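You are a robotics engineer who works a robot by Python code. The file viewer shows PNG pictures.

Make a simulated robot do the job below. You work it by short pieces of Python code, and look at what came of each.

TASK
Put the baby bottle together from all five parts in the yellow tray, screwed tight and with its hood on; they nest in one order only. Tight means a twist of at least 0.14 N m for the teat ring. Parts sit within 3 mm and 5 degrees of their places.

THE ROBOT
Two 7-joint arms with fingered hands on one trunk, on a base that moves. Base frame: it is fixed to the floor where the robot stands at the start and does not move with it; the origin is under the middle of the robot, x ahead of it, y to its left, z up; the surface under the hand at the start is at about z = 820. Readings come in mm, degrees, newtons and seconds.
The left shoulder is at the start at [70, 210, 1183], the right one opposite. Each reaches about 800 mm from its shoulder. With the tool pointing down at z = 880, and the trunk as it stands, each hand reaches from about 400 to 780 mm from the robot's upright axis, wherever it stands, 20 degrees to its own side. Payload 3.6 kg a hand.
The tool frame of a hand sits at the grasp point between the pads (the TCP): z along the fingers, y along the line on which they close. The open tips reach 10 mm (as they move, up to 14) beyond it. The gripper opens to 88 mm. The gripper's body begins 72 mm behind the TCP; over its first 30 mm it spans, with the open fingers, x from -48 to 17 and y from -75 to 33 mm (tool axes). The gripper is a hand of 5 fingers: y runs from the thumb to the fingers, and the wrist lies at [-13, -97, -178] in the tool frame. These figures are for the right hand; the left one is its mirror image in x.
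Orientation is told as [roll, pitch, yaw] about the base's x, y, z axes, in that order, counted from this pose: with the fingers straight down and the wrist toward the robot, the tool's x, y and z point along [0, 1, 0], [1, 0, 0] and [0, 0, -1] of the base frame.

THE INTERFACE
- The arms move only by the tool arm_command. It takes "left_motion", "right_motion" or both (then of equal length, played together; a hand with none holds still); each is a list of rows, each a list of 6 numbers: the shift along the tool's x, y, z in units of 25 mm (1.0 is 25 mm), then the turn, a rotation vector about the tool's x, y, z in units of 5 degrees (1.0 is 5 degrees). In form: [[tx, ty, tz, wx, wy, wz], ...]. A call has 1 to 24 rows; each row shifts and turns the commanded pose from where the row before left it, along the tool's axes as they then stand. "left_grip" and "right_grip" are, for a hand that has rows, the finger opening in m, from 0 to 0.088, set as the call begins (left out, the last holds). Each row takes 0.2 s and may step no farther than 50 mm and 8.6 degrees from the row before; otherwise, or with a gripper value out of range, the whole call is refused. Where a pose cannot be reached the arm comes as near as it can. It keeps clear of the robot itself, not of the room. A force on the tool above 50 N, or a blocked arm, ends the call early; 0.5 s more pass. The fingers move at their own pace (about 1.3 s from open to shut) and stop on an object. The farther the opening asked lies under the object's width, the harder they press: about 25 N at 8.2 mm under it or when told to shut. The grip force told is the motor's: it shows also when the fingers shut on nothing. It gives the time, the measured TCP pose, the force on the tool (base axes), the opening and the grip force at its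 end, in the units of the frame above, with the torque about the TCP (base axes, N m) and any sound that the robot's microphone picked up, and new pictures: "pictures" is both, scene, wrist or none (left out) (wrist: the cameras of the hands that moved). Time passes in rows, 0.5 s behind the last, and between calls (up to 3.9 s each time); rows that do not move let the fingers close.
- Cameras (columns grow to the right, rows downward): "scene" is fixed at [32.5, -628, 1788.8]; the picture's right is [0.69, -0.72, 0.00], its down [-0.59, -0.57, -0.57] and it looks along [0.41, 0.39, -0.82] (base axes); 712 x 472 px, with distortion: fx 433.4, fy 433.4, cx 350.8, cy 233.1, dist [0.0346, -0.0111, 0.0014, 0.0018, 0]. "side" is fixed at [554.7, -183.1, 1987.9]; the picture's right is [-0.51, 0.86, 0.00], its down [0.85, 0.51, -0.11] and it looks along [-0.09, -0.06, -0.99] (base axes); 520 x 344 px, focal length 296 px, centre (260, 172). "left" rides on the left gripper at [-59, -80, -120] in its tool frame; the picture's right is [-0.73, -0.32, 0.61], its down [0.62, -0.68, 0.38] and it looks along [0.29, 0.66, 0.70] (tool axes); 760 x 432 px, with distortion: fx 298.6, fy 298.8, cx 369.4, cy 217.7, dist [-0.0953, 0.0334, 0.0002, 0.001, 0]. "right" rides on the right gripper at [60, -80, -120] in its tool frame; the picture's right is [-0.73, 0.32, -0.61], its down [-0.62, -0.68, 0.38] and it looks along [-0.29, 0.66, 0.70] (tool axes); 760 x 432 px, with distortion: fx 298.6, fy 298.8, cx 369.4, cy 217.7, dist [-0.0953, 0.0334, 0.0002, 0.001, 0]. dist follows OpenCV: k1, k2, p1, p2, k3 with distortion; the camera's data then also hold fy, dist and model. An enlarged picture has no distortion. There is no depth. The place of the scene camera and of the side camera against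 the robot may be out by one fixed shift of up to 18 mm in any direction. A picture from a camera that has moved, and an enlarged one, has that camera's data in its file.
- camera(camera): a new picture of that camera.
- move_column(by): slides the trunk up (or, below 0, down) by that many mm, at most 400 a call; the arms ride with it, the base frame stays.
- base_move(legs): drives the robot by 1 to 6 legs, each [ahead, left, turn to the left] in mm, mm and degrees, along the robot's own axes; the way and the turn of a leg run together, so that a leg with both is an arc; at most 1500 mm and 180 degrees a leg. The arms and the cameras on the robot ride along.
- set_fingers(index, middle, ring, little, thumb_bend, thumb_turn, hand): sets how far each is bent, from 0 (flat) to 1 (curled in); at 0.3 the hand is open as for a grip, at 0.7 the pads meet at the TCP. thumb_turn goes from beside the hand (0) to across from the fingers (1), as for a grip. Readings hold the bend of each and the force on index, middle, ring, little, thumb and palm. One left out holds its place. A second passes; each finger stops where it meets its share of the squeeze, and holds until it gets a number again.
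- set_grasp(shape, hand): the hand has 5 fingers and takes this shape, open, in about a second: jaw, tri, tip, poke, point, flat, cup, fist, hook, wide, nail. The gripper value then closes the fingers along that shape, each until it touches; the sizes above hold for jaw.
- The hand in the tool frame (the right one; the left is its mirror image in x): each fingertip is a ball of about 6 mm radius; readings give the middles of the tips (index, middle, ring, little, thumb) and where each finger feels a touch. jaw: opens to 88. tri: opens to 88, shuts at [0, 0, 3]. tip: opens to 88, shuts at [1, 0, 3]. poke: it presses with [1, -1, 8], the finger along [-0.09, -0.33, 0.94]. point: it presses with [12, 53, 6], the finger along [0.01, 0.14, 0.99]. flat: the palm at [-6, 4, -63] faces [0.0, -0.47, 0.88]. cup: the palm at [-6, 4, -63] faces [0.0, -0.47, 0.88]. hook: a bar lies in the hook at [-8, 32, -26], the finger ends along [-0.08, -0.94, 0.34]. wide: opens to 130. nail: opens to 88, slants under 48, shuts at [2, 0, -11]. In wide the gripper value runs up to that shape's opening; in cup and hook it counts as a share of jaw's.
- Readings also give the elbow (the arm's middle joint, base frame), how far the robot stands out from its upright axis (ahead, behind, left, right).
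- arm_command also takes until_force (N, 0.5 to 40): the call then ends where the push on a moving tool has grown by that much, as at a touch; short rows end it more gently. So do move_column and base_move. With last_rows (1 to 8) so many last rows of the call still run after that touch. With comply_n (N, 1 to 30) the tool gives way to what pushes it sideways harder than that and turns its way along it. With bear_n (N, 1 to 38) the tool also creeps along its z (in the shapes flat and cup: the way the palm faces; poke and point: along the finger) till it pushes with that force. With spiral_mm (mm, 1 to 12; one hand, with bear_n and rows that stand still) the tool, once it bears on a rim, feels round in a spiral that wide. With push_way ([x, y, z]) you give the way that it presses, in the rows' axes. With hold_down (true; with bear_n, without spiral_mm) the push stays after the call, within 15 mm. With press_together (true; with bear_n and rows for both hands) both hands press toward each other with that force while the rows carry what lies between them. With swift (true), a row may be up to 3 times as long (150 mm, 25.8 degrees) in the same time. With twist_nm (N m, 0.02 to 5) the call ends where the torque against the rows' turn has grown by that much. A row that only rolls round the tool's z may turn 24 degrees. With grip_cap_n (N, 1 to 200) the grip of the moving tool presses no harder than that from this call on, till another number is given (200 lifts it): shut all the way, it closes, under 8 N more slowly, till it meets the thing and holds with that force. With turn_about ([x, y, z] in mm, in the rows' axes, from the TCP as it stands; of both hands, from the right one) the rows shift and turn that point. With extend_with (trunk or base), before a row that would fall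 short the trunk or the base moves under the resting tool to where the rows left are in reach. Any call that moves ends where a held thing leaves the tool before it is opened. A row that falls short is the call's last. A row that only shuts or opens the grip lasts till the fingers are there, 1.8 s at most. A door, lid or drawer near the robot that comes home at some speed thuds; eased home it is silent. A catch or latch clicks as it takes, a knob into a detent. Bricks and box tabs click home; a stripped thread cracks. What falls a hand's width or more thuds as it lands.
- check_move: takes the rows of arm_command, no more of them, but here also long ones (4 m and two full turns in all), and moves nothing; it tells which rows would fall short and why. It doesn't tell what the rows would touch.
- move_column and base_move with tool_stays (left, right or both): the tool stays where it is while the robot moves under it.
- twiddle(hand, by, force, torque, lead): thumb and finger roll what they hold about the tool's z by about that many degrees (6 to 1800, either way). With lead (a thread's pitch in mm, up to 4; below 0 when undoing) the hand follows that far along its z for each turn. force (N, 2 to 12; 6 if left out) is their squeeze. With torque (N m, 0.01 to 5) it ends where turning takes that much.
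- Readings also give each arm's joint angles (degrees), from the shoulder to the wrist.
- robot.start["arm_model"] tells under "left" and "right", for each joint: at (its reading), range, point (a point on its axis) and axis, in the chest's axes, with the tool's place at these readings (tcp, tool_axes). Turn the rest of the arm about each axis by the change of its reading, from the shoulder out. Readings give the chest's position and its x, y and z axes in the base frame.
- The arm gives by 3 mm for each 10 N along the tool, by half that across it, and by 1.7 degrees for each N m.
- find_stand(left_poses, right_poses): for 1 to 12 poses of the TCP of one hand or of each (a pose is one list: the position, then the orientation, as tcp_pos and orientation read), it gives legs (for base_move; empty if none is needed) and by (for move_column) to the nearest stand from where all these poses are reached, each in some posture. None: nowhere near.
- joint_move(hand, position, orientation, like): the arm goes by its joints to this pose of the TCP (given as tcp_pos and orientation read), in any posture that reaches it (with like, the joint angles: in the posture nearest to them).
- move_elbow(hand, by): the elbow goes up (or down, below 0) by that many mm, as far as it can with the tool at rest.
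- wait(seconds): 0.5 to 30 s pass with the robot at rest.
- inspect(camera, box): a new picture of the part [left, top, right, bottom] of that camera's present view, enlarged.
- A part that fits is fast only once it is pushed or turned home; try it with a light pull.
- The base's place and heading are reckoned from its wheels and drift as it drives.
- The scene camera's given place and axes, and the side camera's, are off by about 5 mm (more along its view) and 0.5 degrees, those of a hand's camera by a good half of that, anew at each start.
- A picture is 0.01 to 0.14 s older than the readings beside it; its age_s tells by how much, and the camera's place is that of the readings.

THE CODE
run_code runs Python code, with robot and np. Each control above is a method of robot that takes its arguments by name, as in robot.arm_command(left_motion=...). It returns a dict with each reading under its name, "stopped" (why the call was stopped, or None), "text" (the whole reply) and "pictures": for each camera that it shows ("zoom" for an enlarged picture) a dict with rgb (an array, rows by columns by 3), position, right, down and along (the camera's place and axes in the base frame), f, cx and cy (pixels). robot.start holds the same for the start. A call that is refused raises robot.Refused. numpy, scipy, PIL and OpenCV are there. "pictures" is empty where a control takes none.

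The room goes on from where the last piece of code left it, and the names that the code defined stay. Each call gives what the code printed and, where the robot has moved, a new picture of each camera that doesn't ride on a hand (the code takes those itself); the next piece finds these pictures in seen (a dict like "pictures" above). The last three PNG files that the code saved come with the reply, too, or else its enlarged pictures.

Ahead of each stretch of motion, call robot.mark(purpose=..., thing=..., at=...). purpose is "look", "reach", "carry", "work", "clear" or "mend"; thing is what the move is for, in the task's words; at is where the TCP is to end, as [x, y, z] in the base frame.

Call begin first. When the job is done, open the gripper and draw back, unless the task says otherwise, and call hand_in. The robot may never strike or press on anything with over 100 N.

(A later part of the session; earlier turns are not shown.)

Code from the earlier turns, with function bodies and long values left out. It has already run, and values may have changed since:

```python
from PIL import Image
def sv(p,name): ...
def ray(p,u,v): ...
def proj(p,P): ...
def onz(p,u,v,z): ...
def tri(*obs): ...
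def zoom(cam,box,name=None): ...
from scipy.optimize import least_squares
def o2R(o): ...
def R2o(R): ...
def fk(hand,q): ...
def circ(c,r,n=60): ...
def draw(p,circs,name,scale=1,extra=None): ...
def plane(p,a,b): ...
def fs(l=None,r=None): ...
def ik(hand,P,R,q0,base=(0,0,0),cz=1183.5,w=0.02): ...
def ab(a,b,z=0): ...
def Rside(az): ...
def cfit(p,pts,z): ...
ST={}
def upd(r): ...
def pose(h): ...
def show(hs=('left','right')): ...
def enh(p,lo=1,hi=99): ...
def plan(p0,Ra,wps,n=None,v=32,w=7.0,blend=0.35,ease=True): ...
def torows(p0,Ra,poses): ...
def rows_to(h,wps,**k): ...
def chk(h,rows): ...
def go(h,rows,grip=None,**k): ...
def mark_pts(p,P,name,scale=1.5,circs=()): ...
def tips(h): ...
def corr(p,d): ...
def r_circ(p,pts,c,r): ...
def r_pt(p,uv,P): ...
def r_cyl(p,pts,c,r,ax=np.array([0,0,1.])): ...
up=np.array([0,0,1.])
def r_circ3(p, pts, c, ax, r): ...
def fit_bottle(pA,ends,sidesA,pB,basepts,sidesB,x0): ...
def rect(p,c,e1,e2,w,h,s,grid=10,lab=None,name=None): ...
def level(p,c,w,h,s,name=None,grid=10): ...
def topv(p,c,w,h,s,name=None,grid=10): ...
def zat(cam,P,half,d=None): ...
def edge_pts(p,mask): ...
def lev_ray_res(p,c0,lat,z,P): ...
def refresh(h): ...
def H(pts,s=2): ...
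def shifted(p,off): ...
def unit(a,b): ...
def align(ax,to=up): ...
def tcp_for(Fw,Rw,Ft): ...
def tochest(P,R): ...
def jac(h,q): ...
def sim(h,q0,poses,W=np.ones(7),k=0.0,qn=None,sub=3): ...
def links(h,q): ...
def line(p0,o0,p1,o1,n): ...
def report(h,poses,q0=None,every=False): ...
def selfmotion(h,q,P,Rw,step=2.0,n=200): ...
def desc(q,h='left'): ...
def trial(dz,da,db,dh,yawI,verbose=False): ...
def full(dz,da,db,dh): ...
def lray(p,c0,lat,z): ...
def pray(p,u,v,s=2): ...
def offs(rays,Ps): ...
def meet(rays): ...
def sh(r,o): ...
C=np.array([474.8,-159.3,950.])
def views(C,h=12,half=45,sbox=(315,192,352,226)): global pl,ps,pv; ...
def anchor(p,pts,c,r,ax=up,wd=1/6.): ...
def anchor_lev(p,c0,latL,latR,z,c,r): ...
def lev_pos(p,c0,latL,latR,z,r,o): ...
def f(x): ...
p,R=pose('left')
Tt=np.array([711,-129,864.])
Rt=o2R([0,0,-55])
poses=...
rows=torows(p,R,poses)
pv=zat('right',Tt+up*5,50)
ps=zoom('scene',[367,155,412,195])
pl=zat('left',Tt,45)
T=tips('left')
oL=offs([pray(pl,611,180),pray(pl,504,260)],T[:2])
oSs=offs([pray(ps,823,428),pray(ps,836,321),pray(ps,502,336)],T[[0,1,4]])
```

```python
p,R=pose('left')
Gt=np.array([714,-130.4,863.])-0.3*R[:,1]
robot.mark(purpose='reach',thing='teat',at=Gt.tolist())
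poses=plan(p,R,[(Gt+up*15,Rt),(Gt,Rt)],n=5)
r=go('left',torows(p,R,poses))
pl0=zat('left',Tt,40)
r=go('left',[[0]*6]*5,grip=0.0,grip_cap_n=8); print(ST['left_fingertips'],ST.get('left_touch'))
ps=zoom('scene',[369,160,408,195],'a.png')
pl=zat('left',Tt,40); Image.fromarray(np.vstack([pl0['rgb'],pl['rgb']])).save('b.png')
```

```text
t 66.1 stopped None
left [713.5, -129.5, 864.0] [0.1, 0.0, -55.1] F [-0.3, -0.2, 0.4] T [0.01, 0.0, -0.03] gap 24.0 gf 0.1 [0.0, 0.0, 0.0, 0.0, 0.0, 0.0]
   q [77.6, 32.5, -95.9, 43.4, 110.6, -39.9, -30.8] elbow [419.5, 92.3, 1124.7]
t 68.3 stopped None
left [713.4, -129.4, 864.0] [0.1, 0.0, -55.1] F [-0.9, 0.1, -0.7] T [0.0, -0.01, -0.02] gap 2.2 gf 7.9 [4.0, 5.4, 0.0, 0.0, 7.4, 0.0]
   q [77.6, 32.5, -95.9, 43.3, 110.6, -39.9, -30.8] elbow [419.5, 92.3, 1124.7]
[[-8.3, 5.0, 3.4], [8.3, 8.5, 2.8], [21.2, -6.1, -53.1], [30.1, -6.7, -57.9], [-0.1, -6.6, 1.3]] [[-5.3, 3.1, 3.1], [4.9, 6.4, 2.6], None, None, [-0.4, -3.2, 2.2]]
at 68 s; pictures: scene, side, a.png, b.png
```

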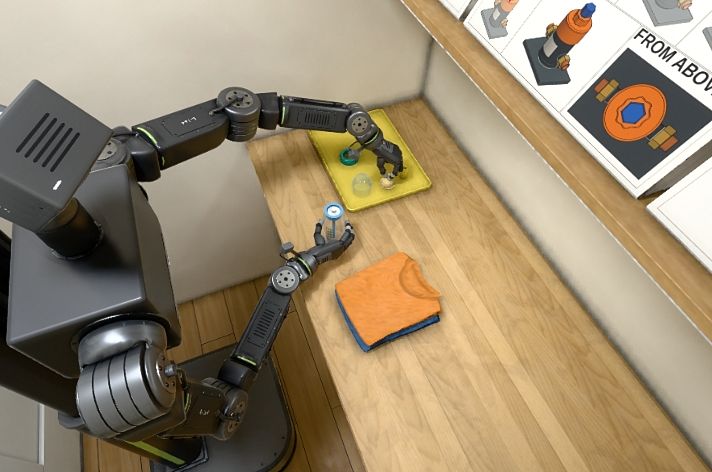

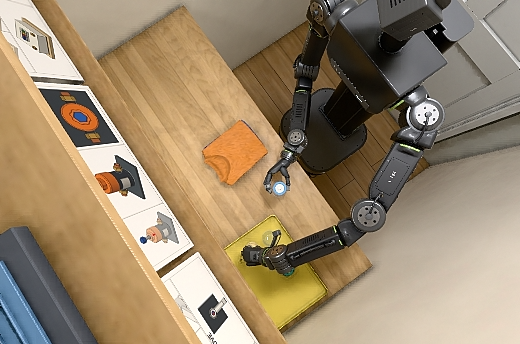

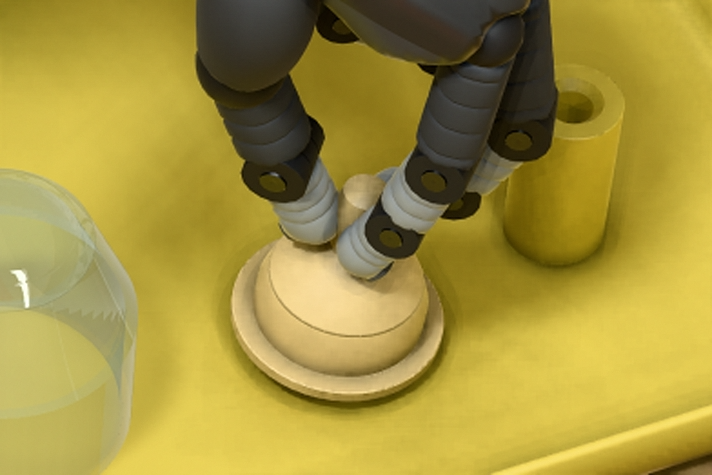

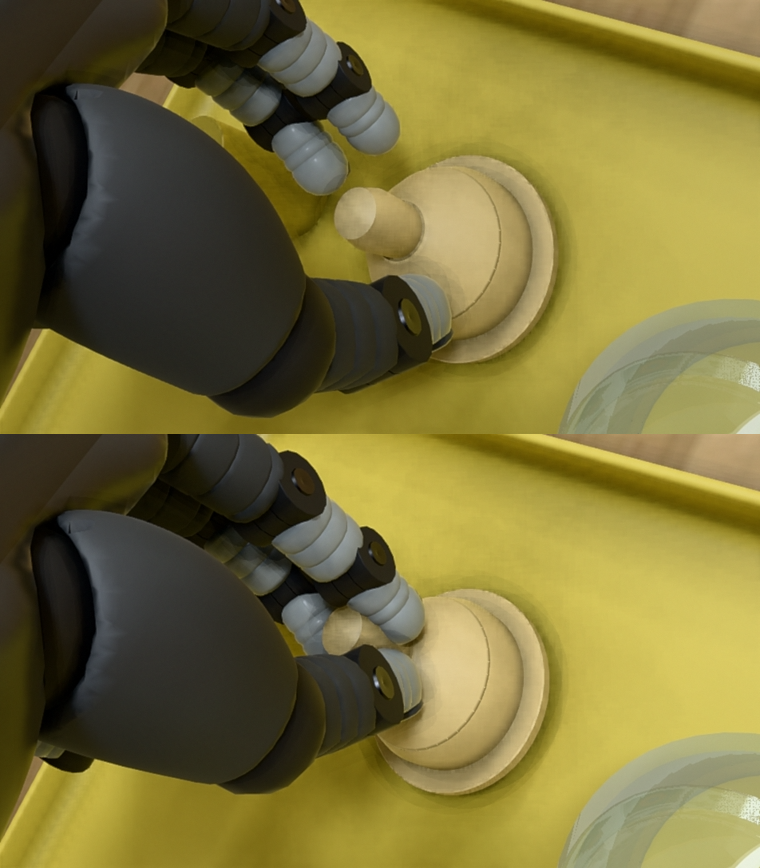

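```python
p,R=pose('left'); C=np.array([473.6,-157.5,950.]); Rb=o2R([0,0,-72])
poses=plan(p,R,[(p+up*75,R),(C+up*72+(p-C)*[.55,.55,0],o2R([0,0,-62])),(C+up*74,Rb),(C+up*54,Rb)],v=24,blend=.55); report('left',poses)
rows=torows(p,R,poses); chk('left',rows)
robot.mark(purpose='carry',thing='teat',at=(C+up*38).tolist())
r=go('left',rows); print(ST['left_fingertips'],ST.get('left_touch'))
views(C,22,50,(313,188,352,226))
```

```text
elbow max b 363.0 wrist max b 235.0 elbow end z 1219.0 min margin [ 65.  56.  41.  27.  54.  33. 143.] q end [ 103.   57. -106.  117.   85.  -46.   15.]
18 rows, max step 22.7 1.7
every row is in reach
left fingertips at the last pose, as now bent (base frame): [[468.0, -164.0, 1001.0], [485.0, -163.0, 1001.0], [493.0, -144.0, 1057.0], [501.0, -141.0, 1062.0], [472.0, -150.0, 1002.0]]
t 72.6 stopped None
left [474.9, -155.7, 1004.0] [-0.2, -0.1, -72.0] F [-0.3, 0.7, 0.2] T [0.01, 0.01, 0.02] gap 1.1 gf 7.7 [6.4, 6.7, 0.1, 0.0, 6.8, 0.0]
   q [105.1, 57.1, -108.3, 117.2, 85.8, -45.1, 14.8] elbow [389.4, 221.7, 1224.3]
[[-6.6, 5.2, 4.0], [7.9, 9.4, 3.5], [21.2, -2.8, -55.1], [31.7, -4.8, -59.5], [1.0, -6.3, 2.0]] [[-5.8, 5.0, 2.6], [4.5, 7.9, 3.7], None, None, [0.5, -2.1, 2.7]]
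level view: right = [ 0.077 -0.997  0.   ] dist 138.0
at 73 s; pictures: scene, side, a.png, b.png, c.png
```

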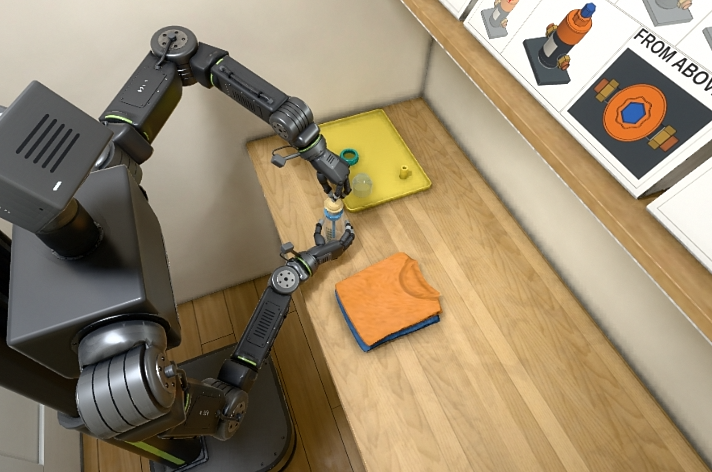

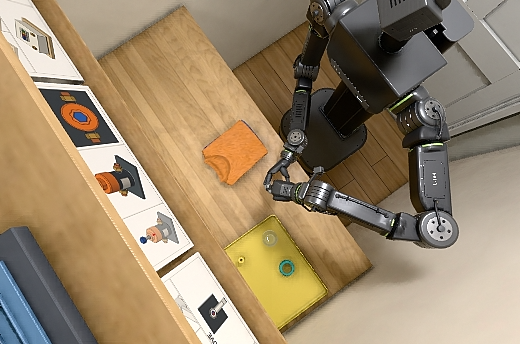

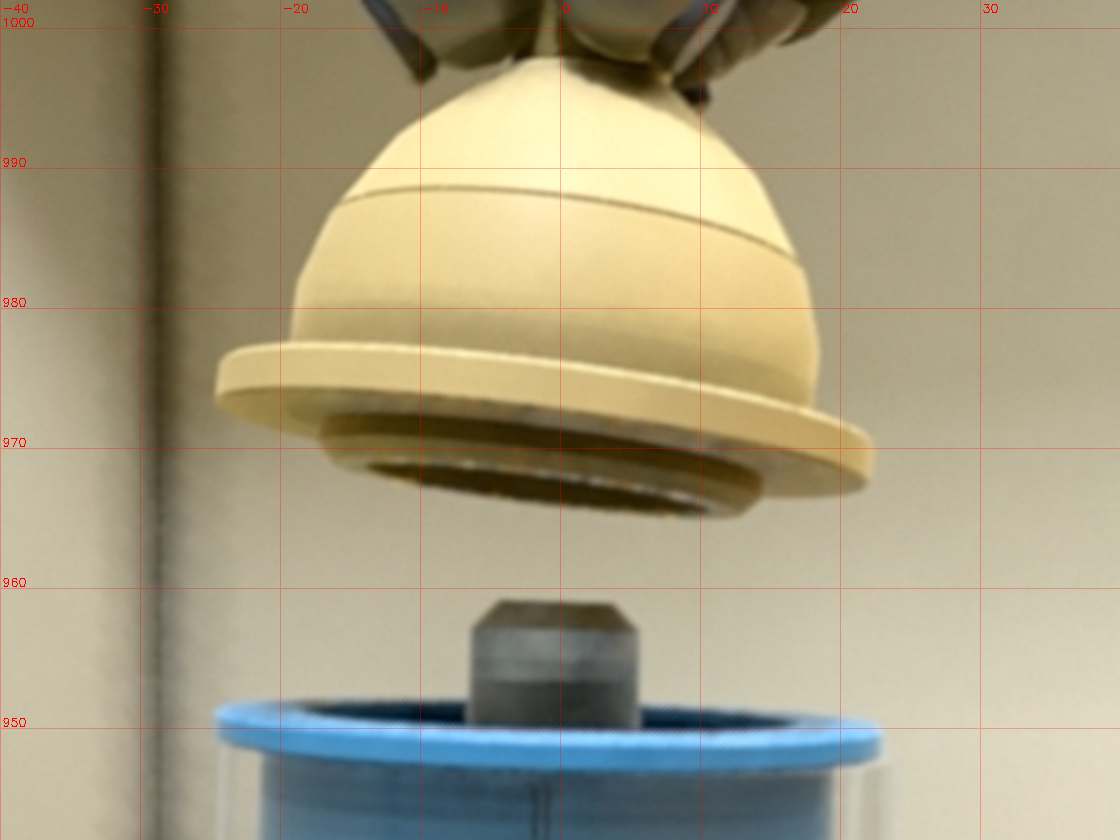

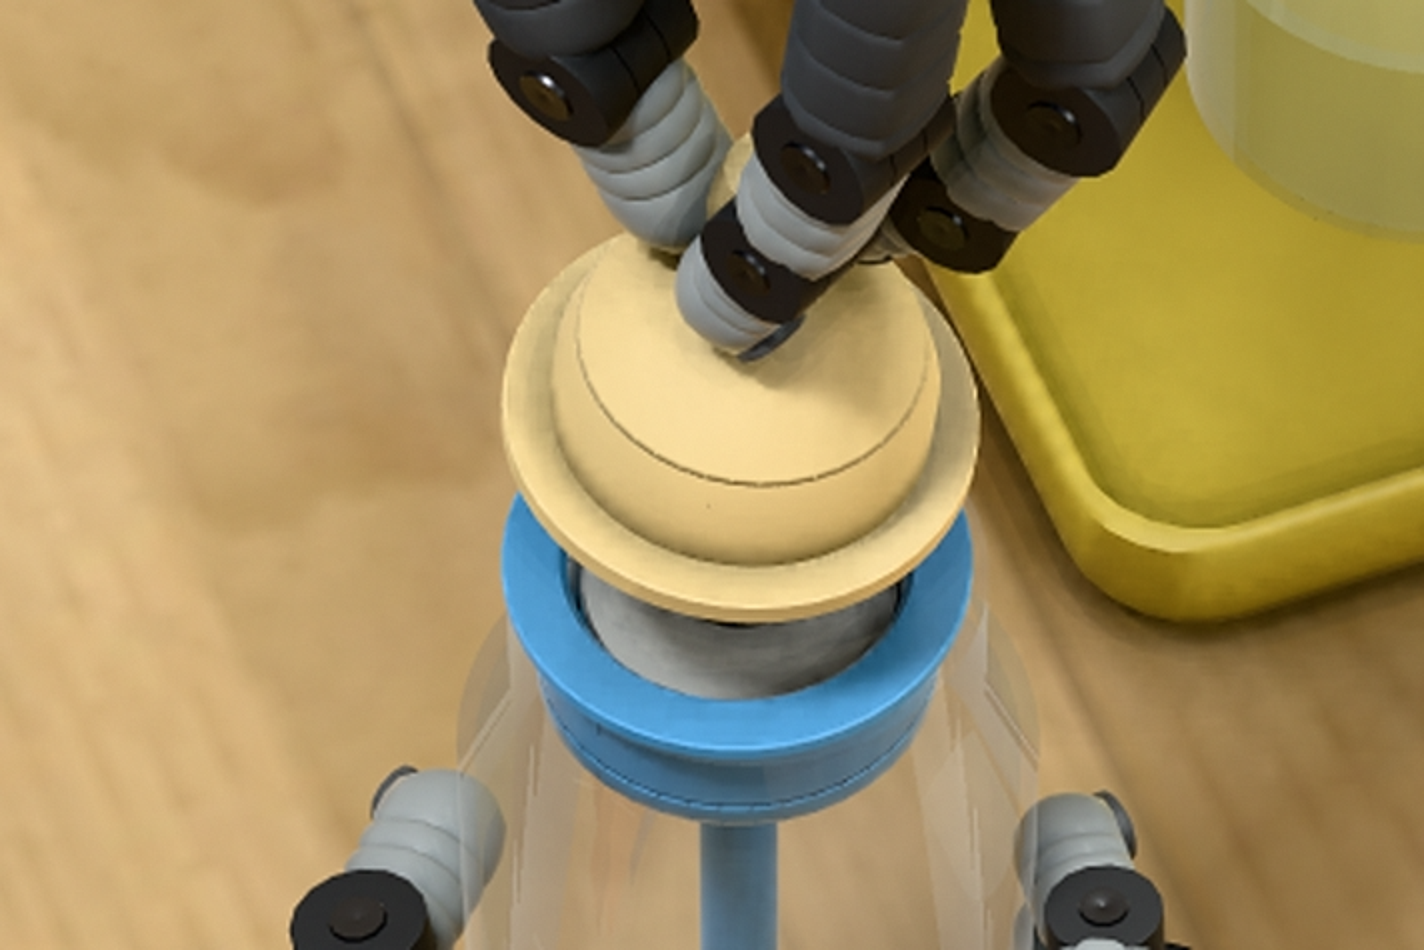

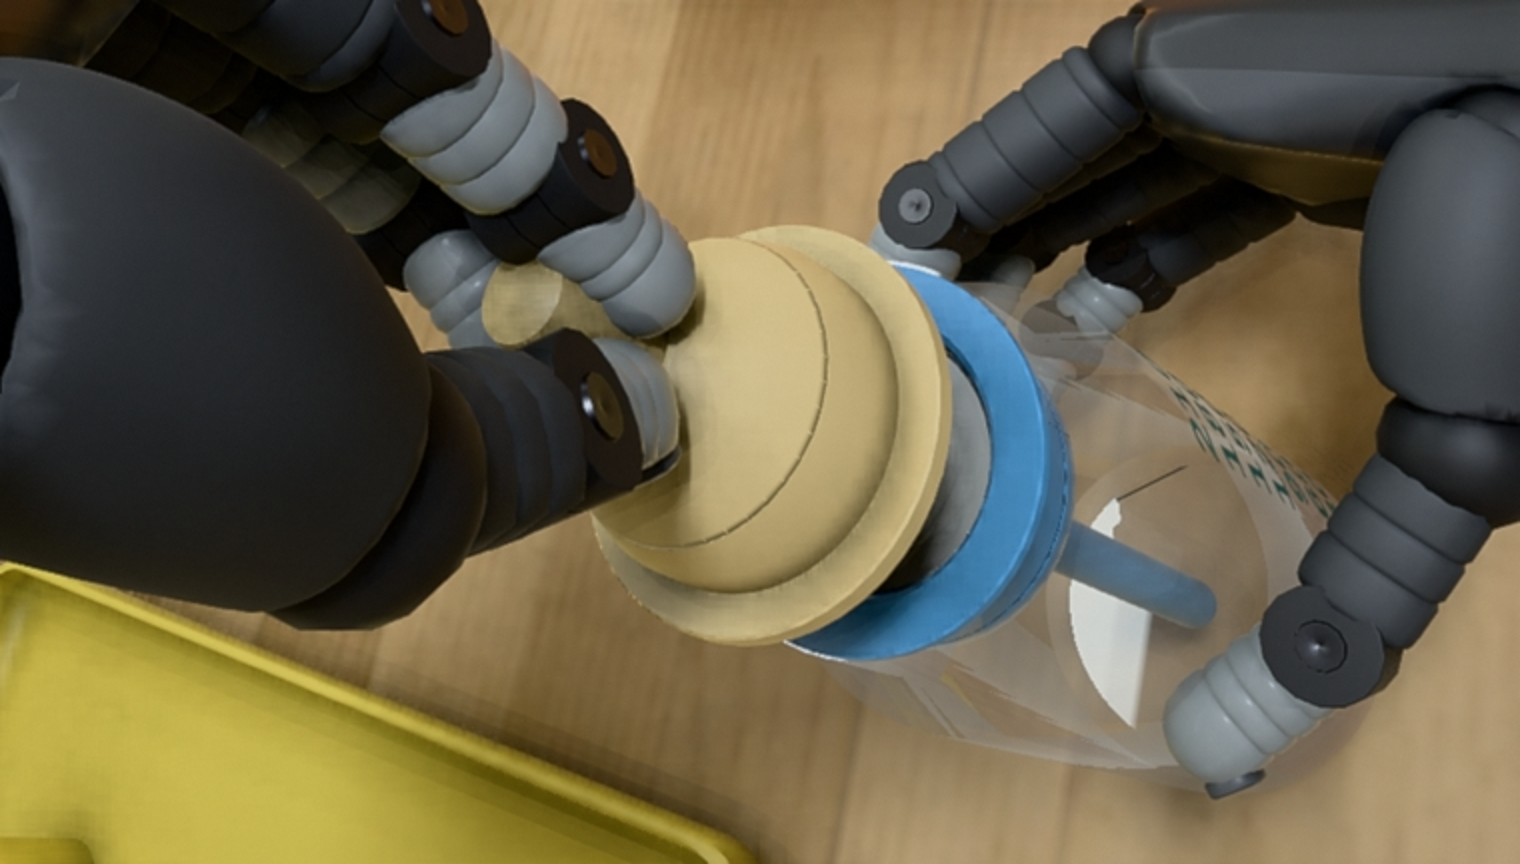

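```python
p,R=pose('left')
Fc=np.array([p[0]-0.3,p[1]-0.5,p[2]-33.5]); Ft=R.T@(Fc-p)
Rn=align(unit(0.02,-0.122),unit(0,-0.017))@R
tg=Fc+np.array([-0.6,-0.2,-12])
poses=plan(p,R,[(tcp_for(tg,Rn,Ft),Rn)],n=4)
r=go('left',torows(p,R,poses)); print(ST['left_fingertips'],ST.get('left_touch'))
views(C,14,48,(313,190,352,226))
```

```text
t 74.1 stopped None
left [473.7, -153.2, 991.9] [-1.0, -5.9, -71.8] F [0.1, 0.5, -0.4] T [0.03, -0.02, -0.02] gap 1.0 gf 7.6 [6.6, 6.6, 0.1, 0.0, 6.7, 0.0]
   q [101.6, 61.3, -108.6, 119.7, 81.0, -37.7, 15.3] elbow [380.4, 239.3, 1210.6]
[[-7.5, 4.5, 4.5], [7.9, 9.4, 3.5], [21.2, -2.8, -55.1], [31.7, -4.8, -59.5], [1.0, -6.3, 2.0]] [[-4.8, 5.1, 3.2], [4.9, 8.4, 2.7], None, None, [0.1, -2.0, 2.1]]
level view: right = [ 0.077 -0.997  0.   ] dist 138.0
at 74 s; pictures: scene, side, a.png, b.png, c.png
```

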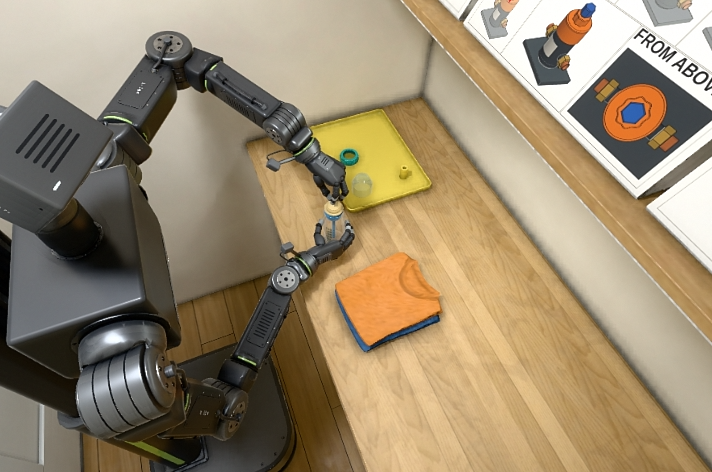

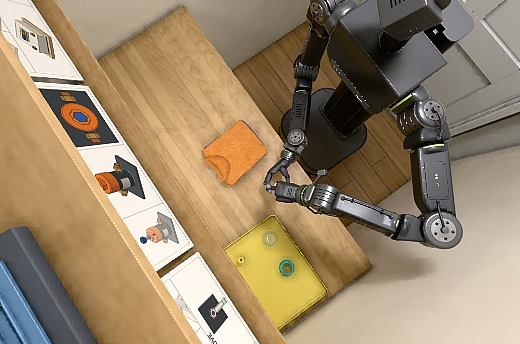

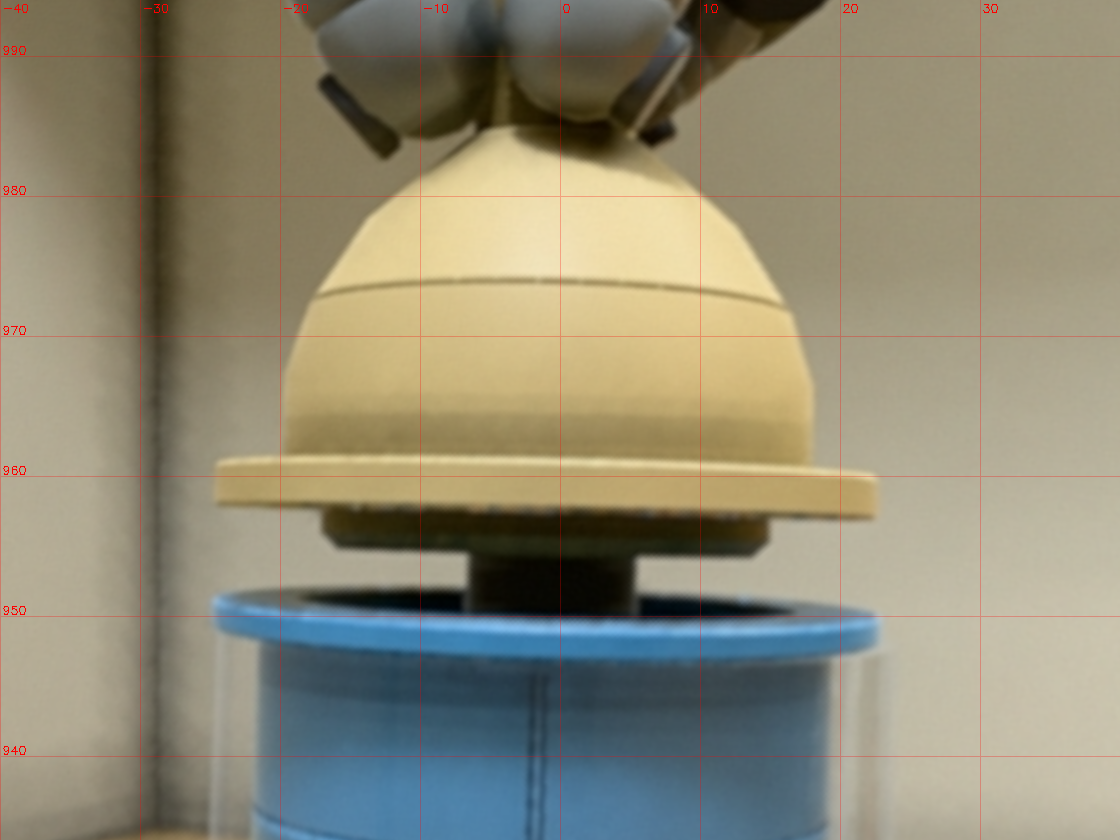

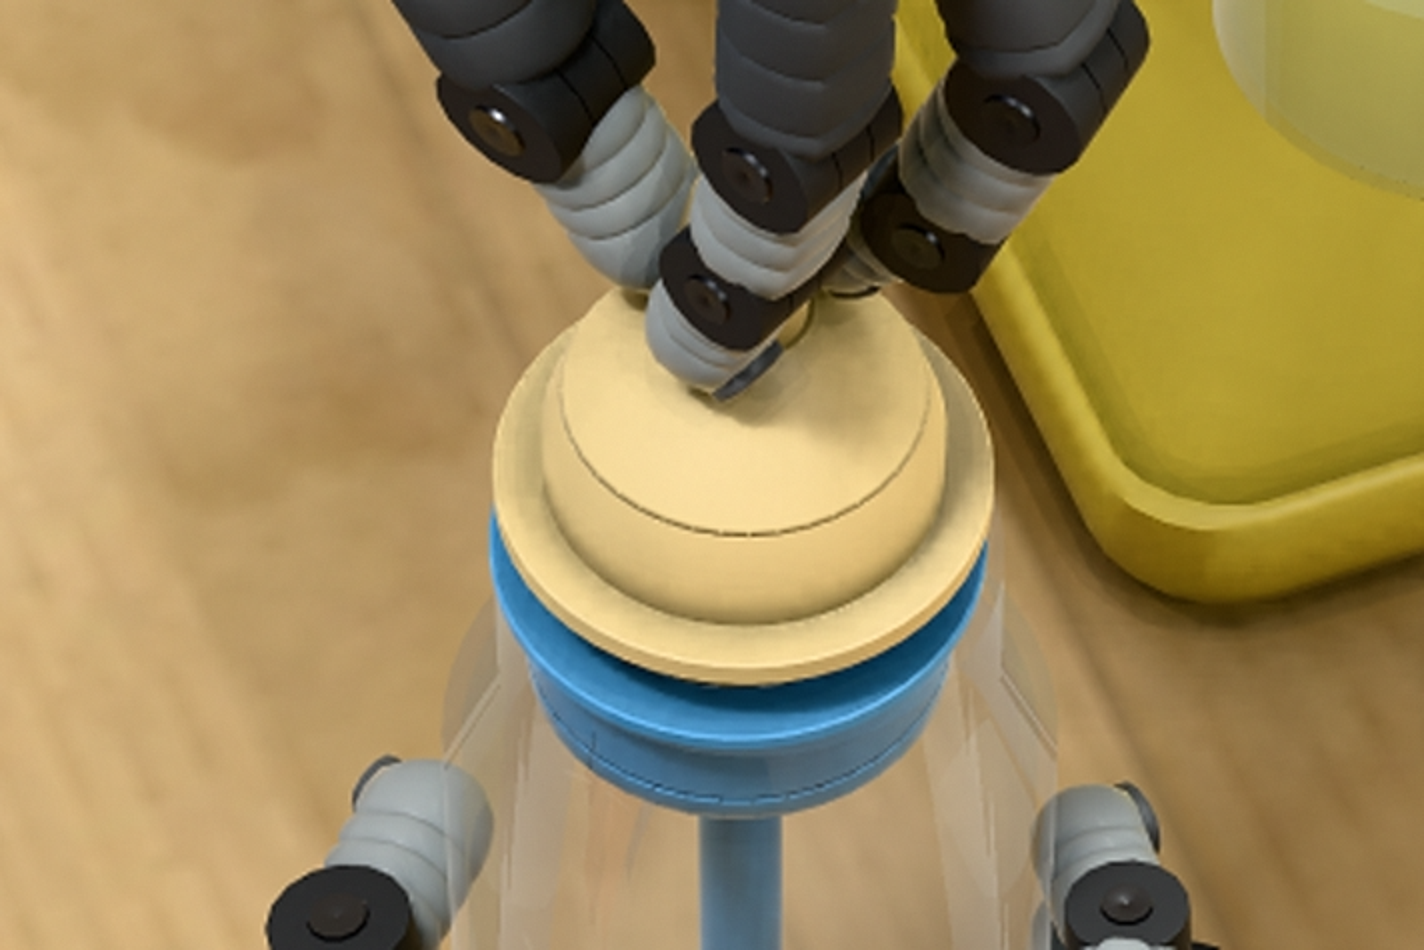

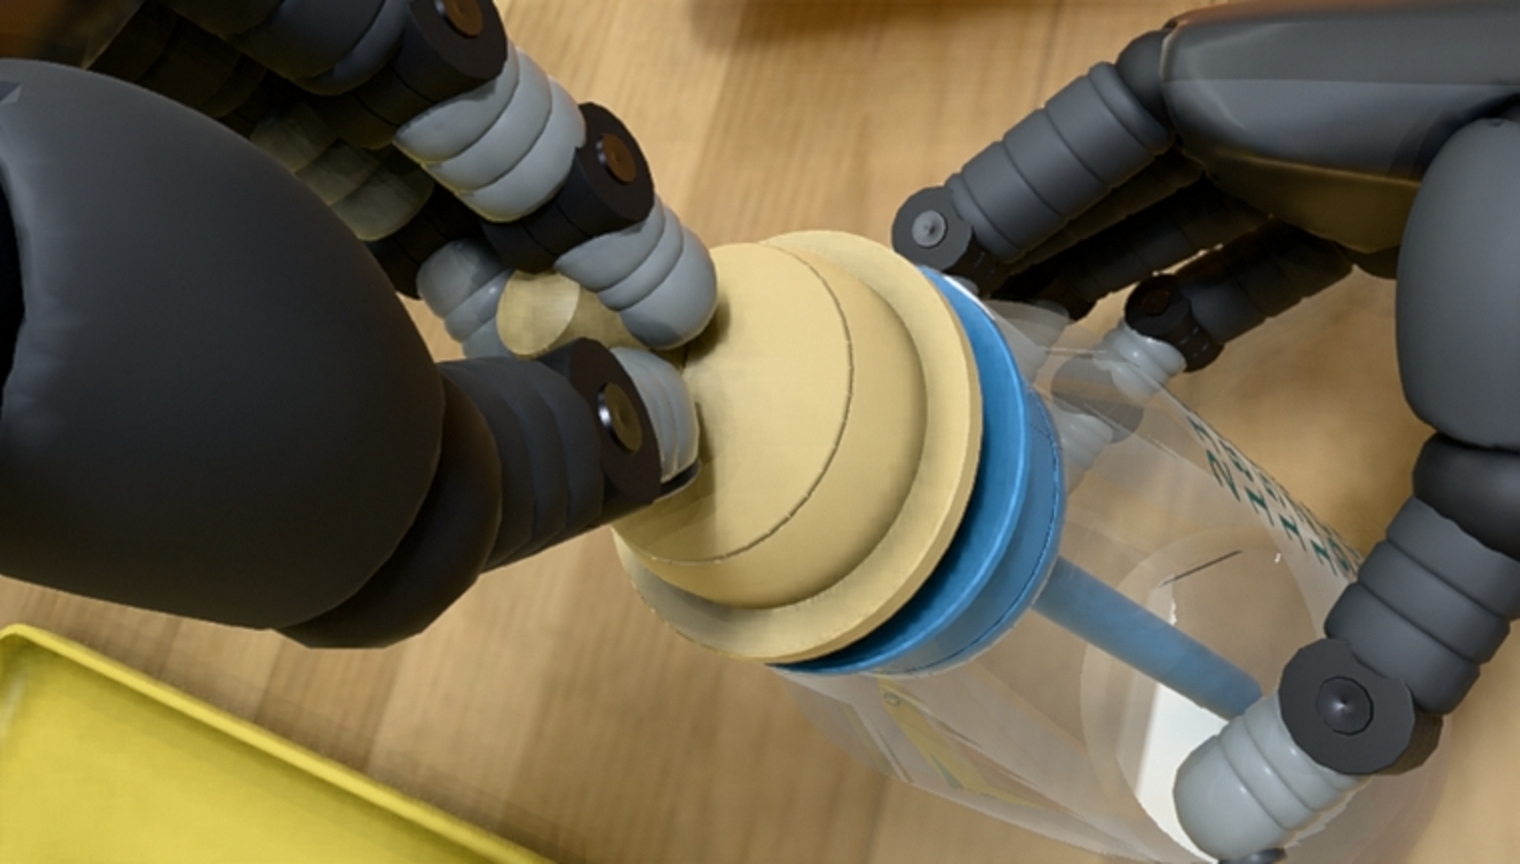

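```python
p,R=pose('left')
poses=[(p+np.array([-0.5,0.1,-1.5*i]),R) for i in range(1,10)]
r=go('left',torows(p,R,poses),until_force=2.5); print(ST['left_fingertips'],ST.get('left_touch'))
pv=zat('right',C+up*10,50); level(pv,C+up*12,80,60,14,'a.png')
```

```text
t 76.0 stopped stopped in row 7 (left hand): the force on the tool changed by as much as was asked; the commanded pose now lies on the row's line, as far along as the tool got
left [473.7, -152.8, 986.2] [-1.0, -5.9, -71.8] F [-0.6, 0.1, 0.9] T [-0.01, -0.02, -0.03] gap 1.0 gf 7.9 [6.7, 7.1, 0.0, 0.0, 6.7, 0.0]
   q [100.8, 61.3, -108.7, 119.6, 80.1, -37.2, 15.4] elbow [380.6, 238.3, 1208.1]
[[-7.5, 4.5, 4.5], [7.9, 9.4, 3.5], [21.2, -2.8, -55.1], [31.7, -4.8, -59.5], [1.0, -6.3, 2.0]] [[-4.9, 4.9, 3.1], [4.8, 8.5, 4.2], None, None, [0.0, -1.2, 2.3]]
level view: right = [ 0.076 -0.997  0.   ] dist 138.0
at 76 s; pictures: scene, side, a.png
```

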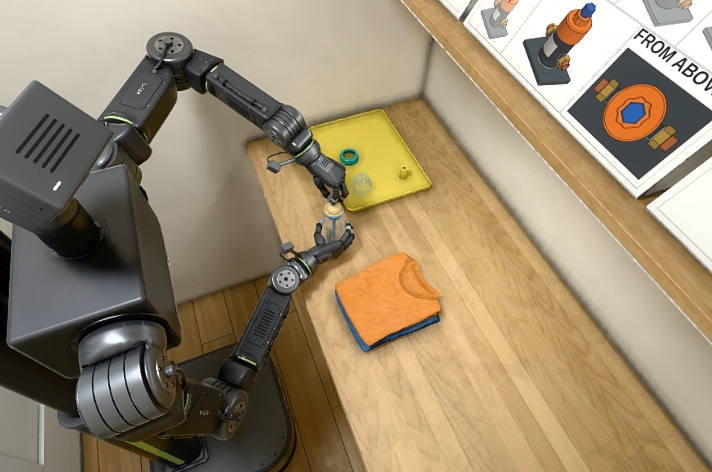

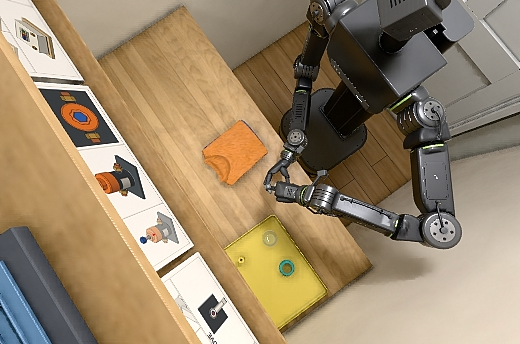

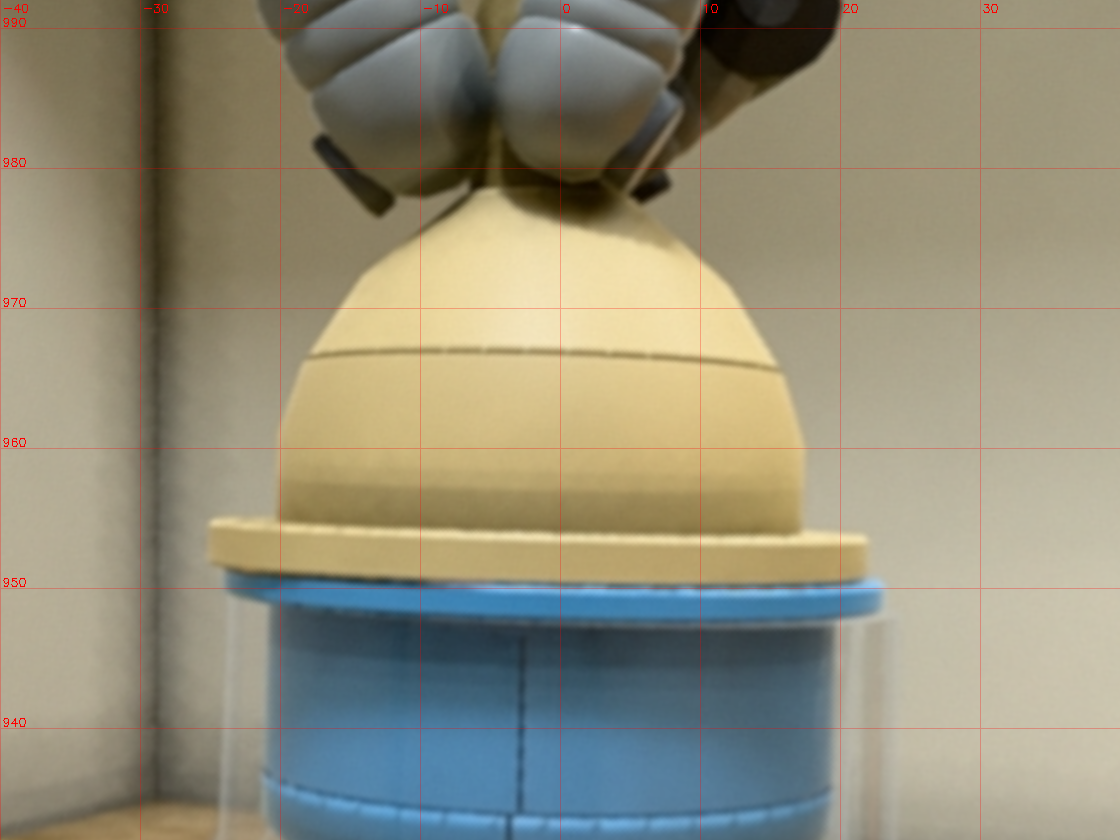

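```python
p,R=pose('left')
robot.mark(purpose='clear',thing='teat',at=(p+up*30).tolist())
r=go('left',[[0]*6]*1,grip=0.034)
p,R=pose('left'); Rg=np.array([708,22,835.]); Rr=o2R([0,0,-36])
poses=plan(p,R,[(p+up*38,R),(Rg+up*100+(p-Rg)*[.12,.12,0],Rr),(Rg+up*32,Rr)],v=26,blend=.6); report('left',poses)
rows=torows(p,R,poses); chk('left',rows)
robot.mark(purpose='reach',thing='teat ring',at=Rg.tolist())
r=go('left',rows,grip=0.074); print(ST['left_fingertips']); print(tips('left').round(1))
pv=zat('right',Rg+up*15,62); level(pv,Rg+up*15,110,70,11,'a.png')
ps=zoom('scene',[325,132,372,172]); Image.fromarray(ps['rgb']).resize((1424,950),Image.BICUBIC).save('b.png')
pl=zat('left',Rg+up*10,60); Image.fromarray(pl['rgb']).resize((1520,864),Image.BICUBIC).save('c.png')
```

```text
t 77.9 stopped None
left [473.7, -152.7, 986.0] [-1.0, -5.9, -71.8] F [-0.4, 0.3, 0.5] T [0.02, 0.03, 0.02] gap 34.6 gf 0.0 [0.0, 0.1, 0.1, 0.0, 0.0, 0.1]
   q [100.8, 61.3, -108.7, 119.6, 80.1, -37.2, 15.4] elbow [380.6, 238.3, 1208.1]
elbow max b 388.0 wrist max b 342.0 elbow end z 1154.0 min margin [ 66.  78.  35.  25.  64.  40. 157.] q end [  84.   55. -109.   65.  100.  -30.   -5.]
17 rows, max step 25.7 3.4
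every row is in reach
left fingertips at the last pose, as now bent (base frame): [[723.0, 1.0, 863.0], [731.0, 13.0, 863.0], [716.0, 41.0, 913.0], [720.0, 49.0, 918.0], [690.0, 34.0, 864.0]]
t 81.9 stopped None
left [708.2, 19.3, 866.1] [-0.1, -0.1, -36.2] F [0.2, -0.3, -1.2] T [-0.02, -0.02, 0.02] gap 74.1 gf 0.1 [0.1, 0.0, 0.0, 0.0, 0.0, 0.0]
   q [82.3, 55.7, -105.7, 65.7, 98.3, -31.0, -4.6] elbow [389.0, 213.4, 1152.3]
[[-6.7, 42.9, 4.4], [6.5, 43.6, 3.5], [21.8, -6.1, -46.6], [29.9, -7.1, -51.6], [-0.2, -43.9, 2.5]]
[[738.9 -11.5 861.8]
 [747.2  -1.2 862.7]
 [716.1  40.6 912.7]
 [720.1  47.7 917.6]
 [672.7  45.1 863.5]]
level view: right = [ 0.455 -0.891  0.   ] dist 432.0
at 82 s; pictures: scene, side, a.png, b.png, c.png
```

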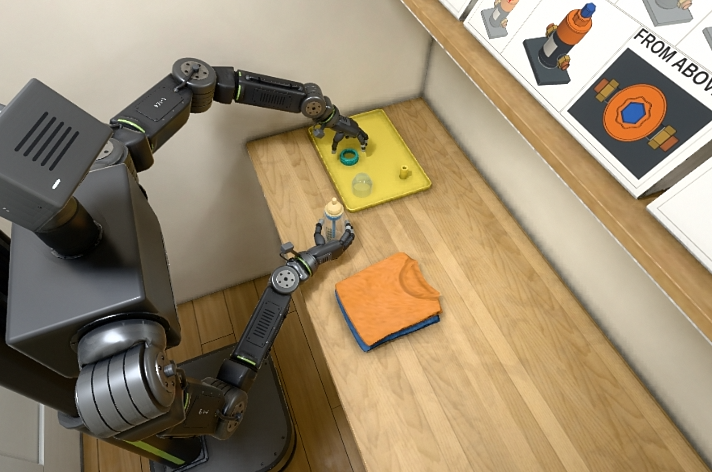

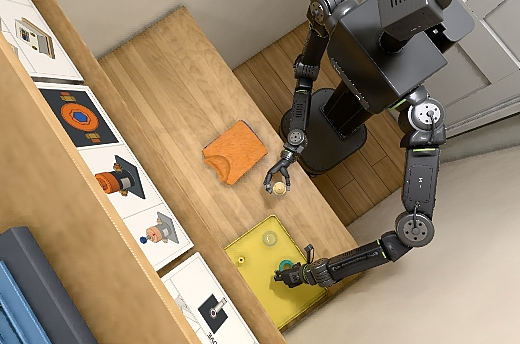

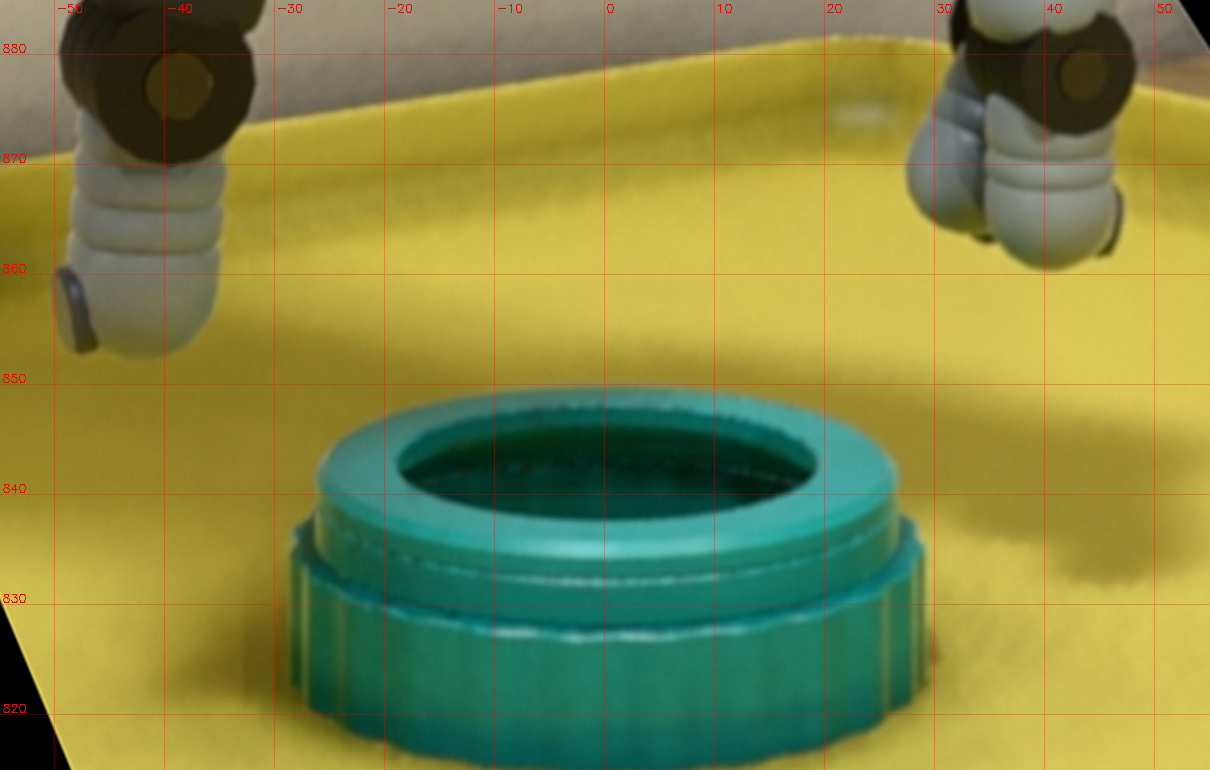

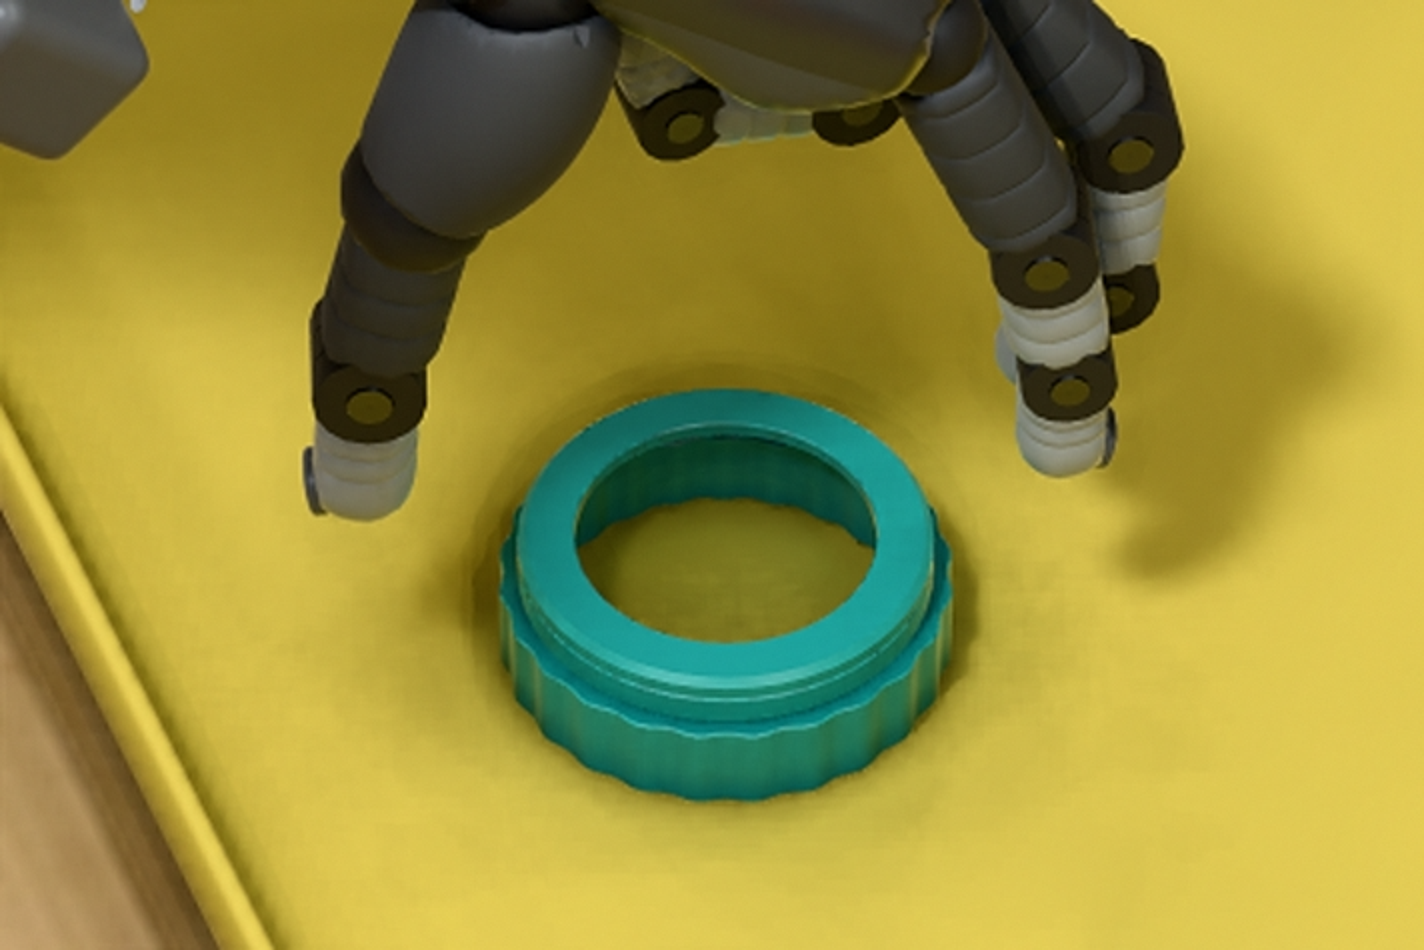

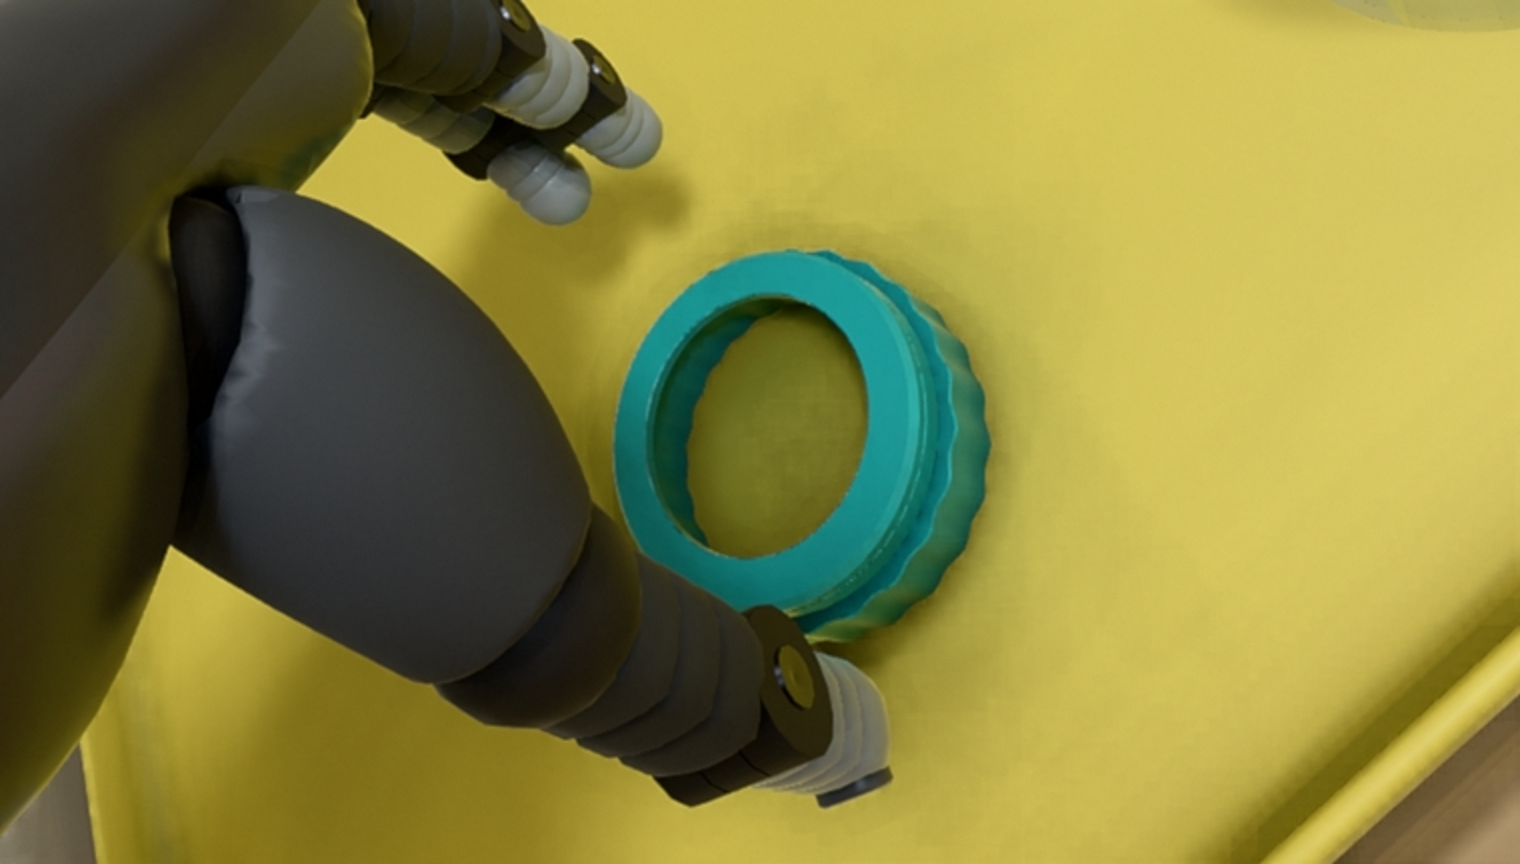

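```python
T=tips('left')
oL=offs([pray(pl,627,133),pray(pl,557,191)],T[:2])
oSs=offs([pray(ps,1061,433),pray(ps,363,471)],T[[0,4]])
oRr=offs([lray(pv,Rg,40.4,866.2),lray(pv,Rg,33.2,869.2),lray(pv,Rg,-41.8,859.2)],T[[0,1,4]])
print(oL.round(1),oSs.round(1),oRr.round(1))
hl=H([(647,445),(660,375),(710,315),(775,293),(835,318),(866,385),(862,460),(820,530),(755,559),(690,540)])
hs=H([(575,535),(600,475),(660,435),(725,423),(800,438),(855,480),(878,540),(850,595),(790,632),(725,642),(650,628),(595,587)])
def f(x): 
    o,d=sh(lray(pv,Rg,0.3,842.7),oRr); e=x[:3]-o
    return np.r_[r_circ3(shifted(pl,oL),hl,x[:3],up,x[3]),r_circ3(shifted(ps,oSs),hs,x[:3],up,x[3]),3*(e-d*(e@d))]
s=least_squares(f,[708,22,843,19]); print(s.x.round(1),s.fun.round(1)); RgTop=s.x[:3]
```

```text
[ 0.  -1.4  0.2] [-0.5 -7.2 -5.5] [ 1.  -2.7 -1.1]
[712.4  20.5 840.9  19.1] [ 0.2 -0.3 -0.3 -0.8 -0.9 -0.   0.3  0.6  1.1  0.9 -0.5 -0.5 -0.7 -0.7
 -0.4  0.3  0.2  0.5  0.4  0.3  0.  -0.1  0.5 -0.5  0.9]
at 82 s; pictures: none, as the robot has not moved
```

```python
p,R=pose('left')
Gr=np.array([712.4,20.5,832.4])-0.3*R[:,1]
robot.mark(purpose='reach',thing='teat ring',at=Gr.tolist())
poses=plan(p,R,[(Gr+up*18,Rr),(Gr,Rr)],n=7)
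r=go('left',torows(p,R,poses),until_force=2.5)
pv=zat('right',Rg+up*5,58); im1=level(pv,Rg+up*5,100,45,11)
r=go('left',[[0]*6]*4,grip=0.0,grip_cap_n=12); print(ST['left_fingertips'],ST.get('left_touch'))
pv=zat('right',Rg+up*5,58); im2=level(pv,Rg+up*5,100,45,11)
Image.fromarray(np.vstack([im1,im2])).save('a.png')
pl=zat('left',Rg,50); sv(pl,'b.png')
```

```text
t 83.9 stopped None
left [711.8, 20.7, 832.3] [0.0, -0.2, -36.2] F [0.8, 0.6, 2.2] T [-0.06, -0.06, 0.03] gap 73.8 gf 0.1 [0.0, 2.0, 0.0, 0.0, 0.0, 0.0]
   q [79.0, 52.6, -107.1, 60.1, 104.3, -27.2, -10.3] elbow [399.8, 199.1, 1134.9]
level view: right = [ 0.455 -0.89   0.   ] dist 434.0
t 85.3 stopped None
left [711.6, 20.8, 832.6] [0.0, -0.2, -36.2] F [-0.7, 0.9, 2.9] T [0.03, 0.0, 0.02] gap 52.6 gf 12.1 [2.6, 3.7, 0.1, 0.1, 6.5, 0.0]
   q [78.9, 52.6, -107.0, 60.0, 104.3, -27.3, -10.5] elbow [399.8, 199.1, 1134.9]
[[-7.6, 33.0, 3.4], [6.8, 31.7, 4.2], [20.8, -6.1, -48.2], [29.2, -7.3, -53.6], [-0.2, -32.0, 2.4]] [[-6.6, 27.7, 3.2], [7.4, 30.0, 4.2], None, None, [-1.5, -30.4, 3.7]]
level view: right = [ 0.455 -0.89   0.   ] dist 435.0
at 85 s; pictures: scene, side, a.png, b.png
```

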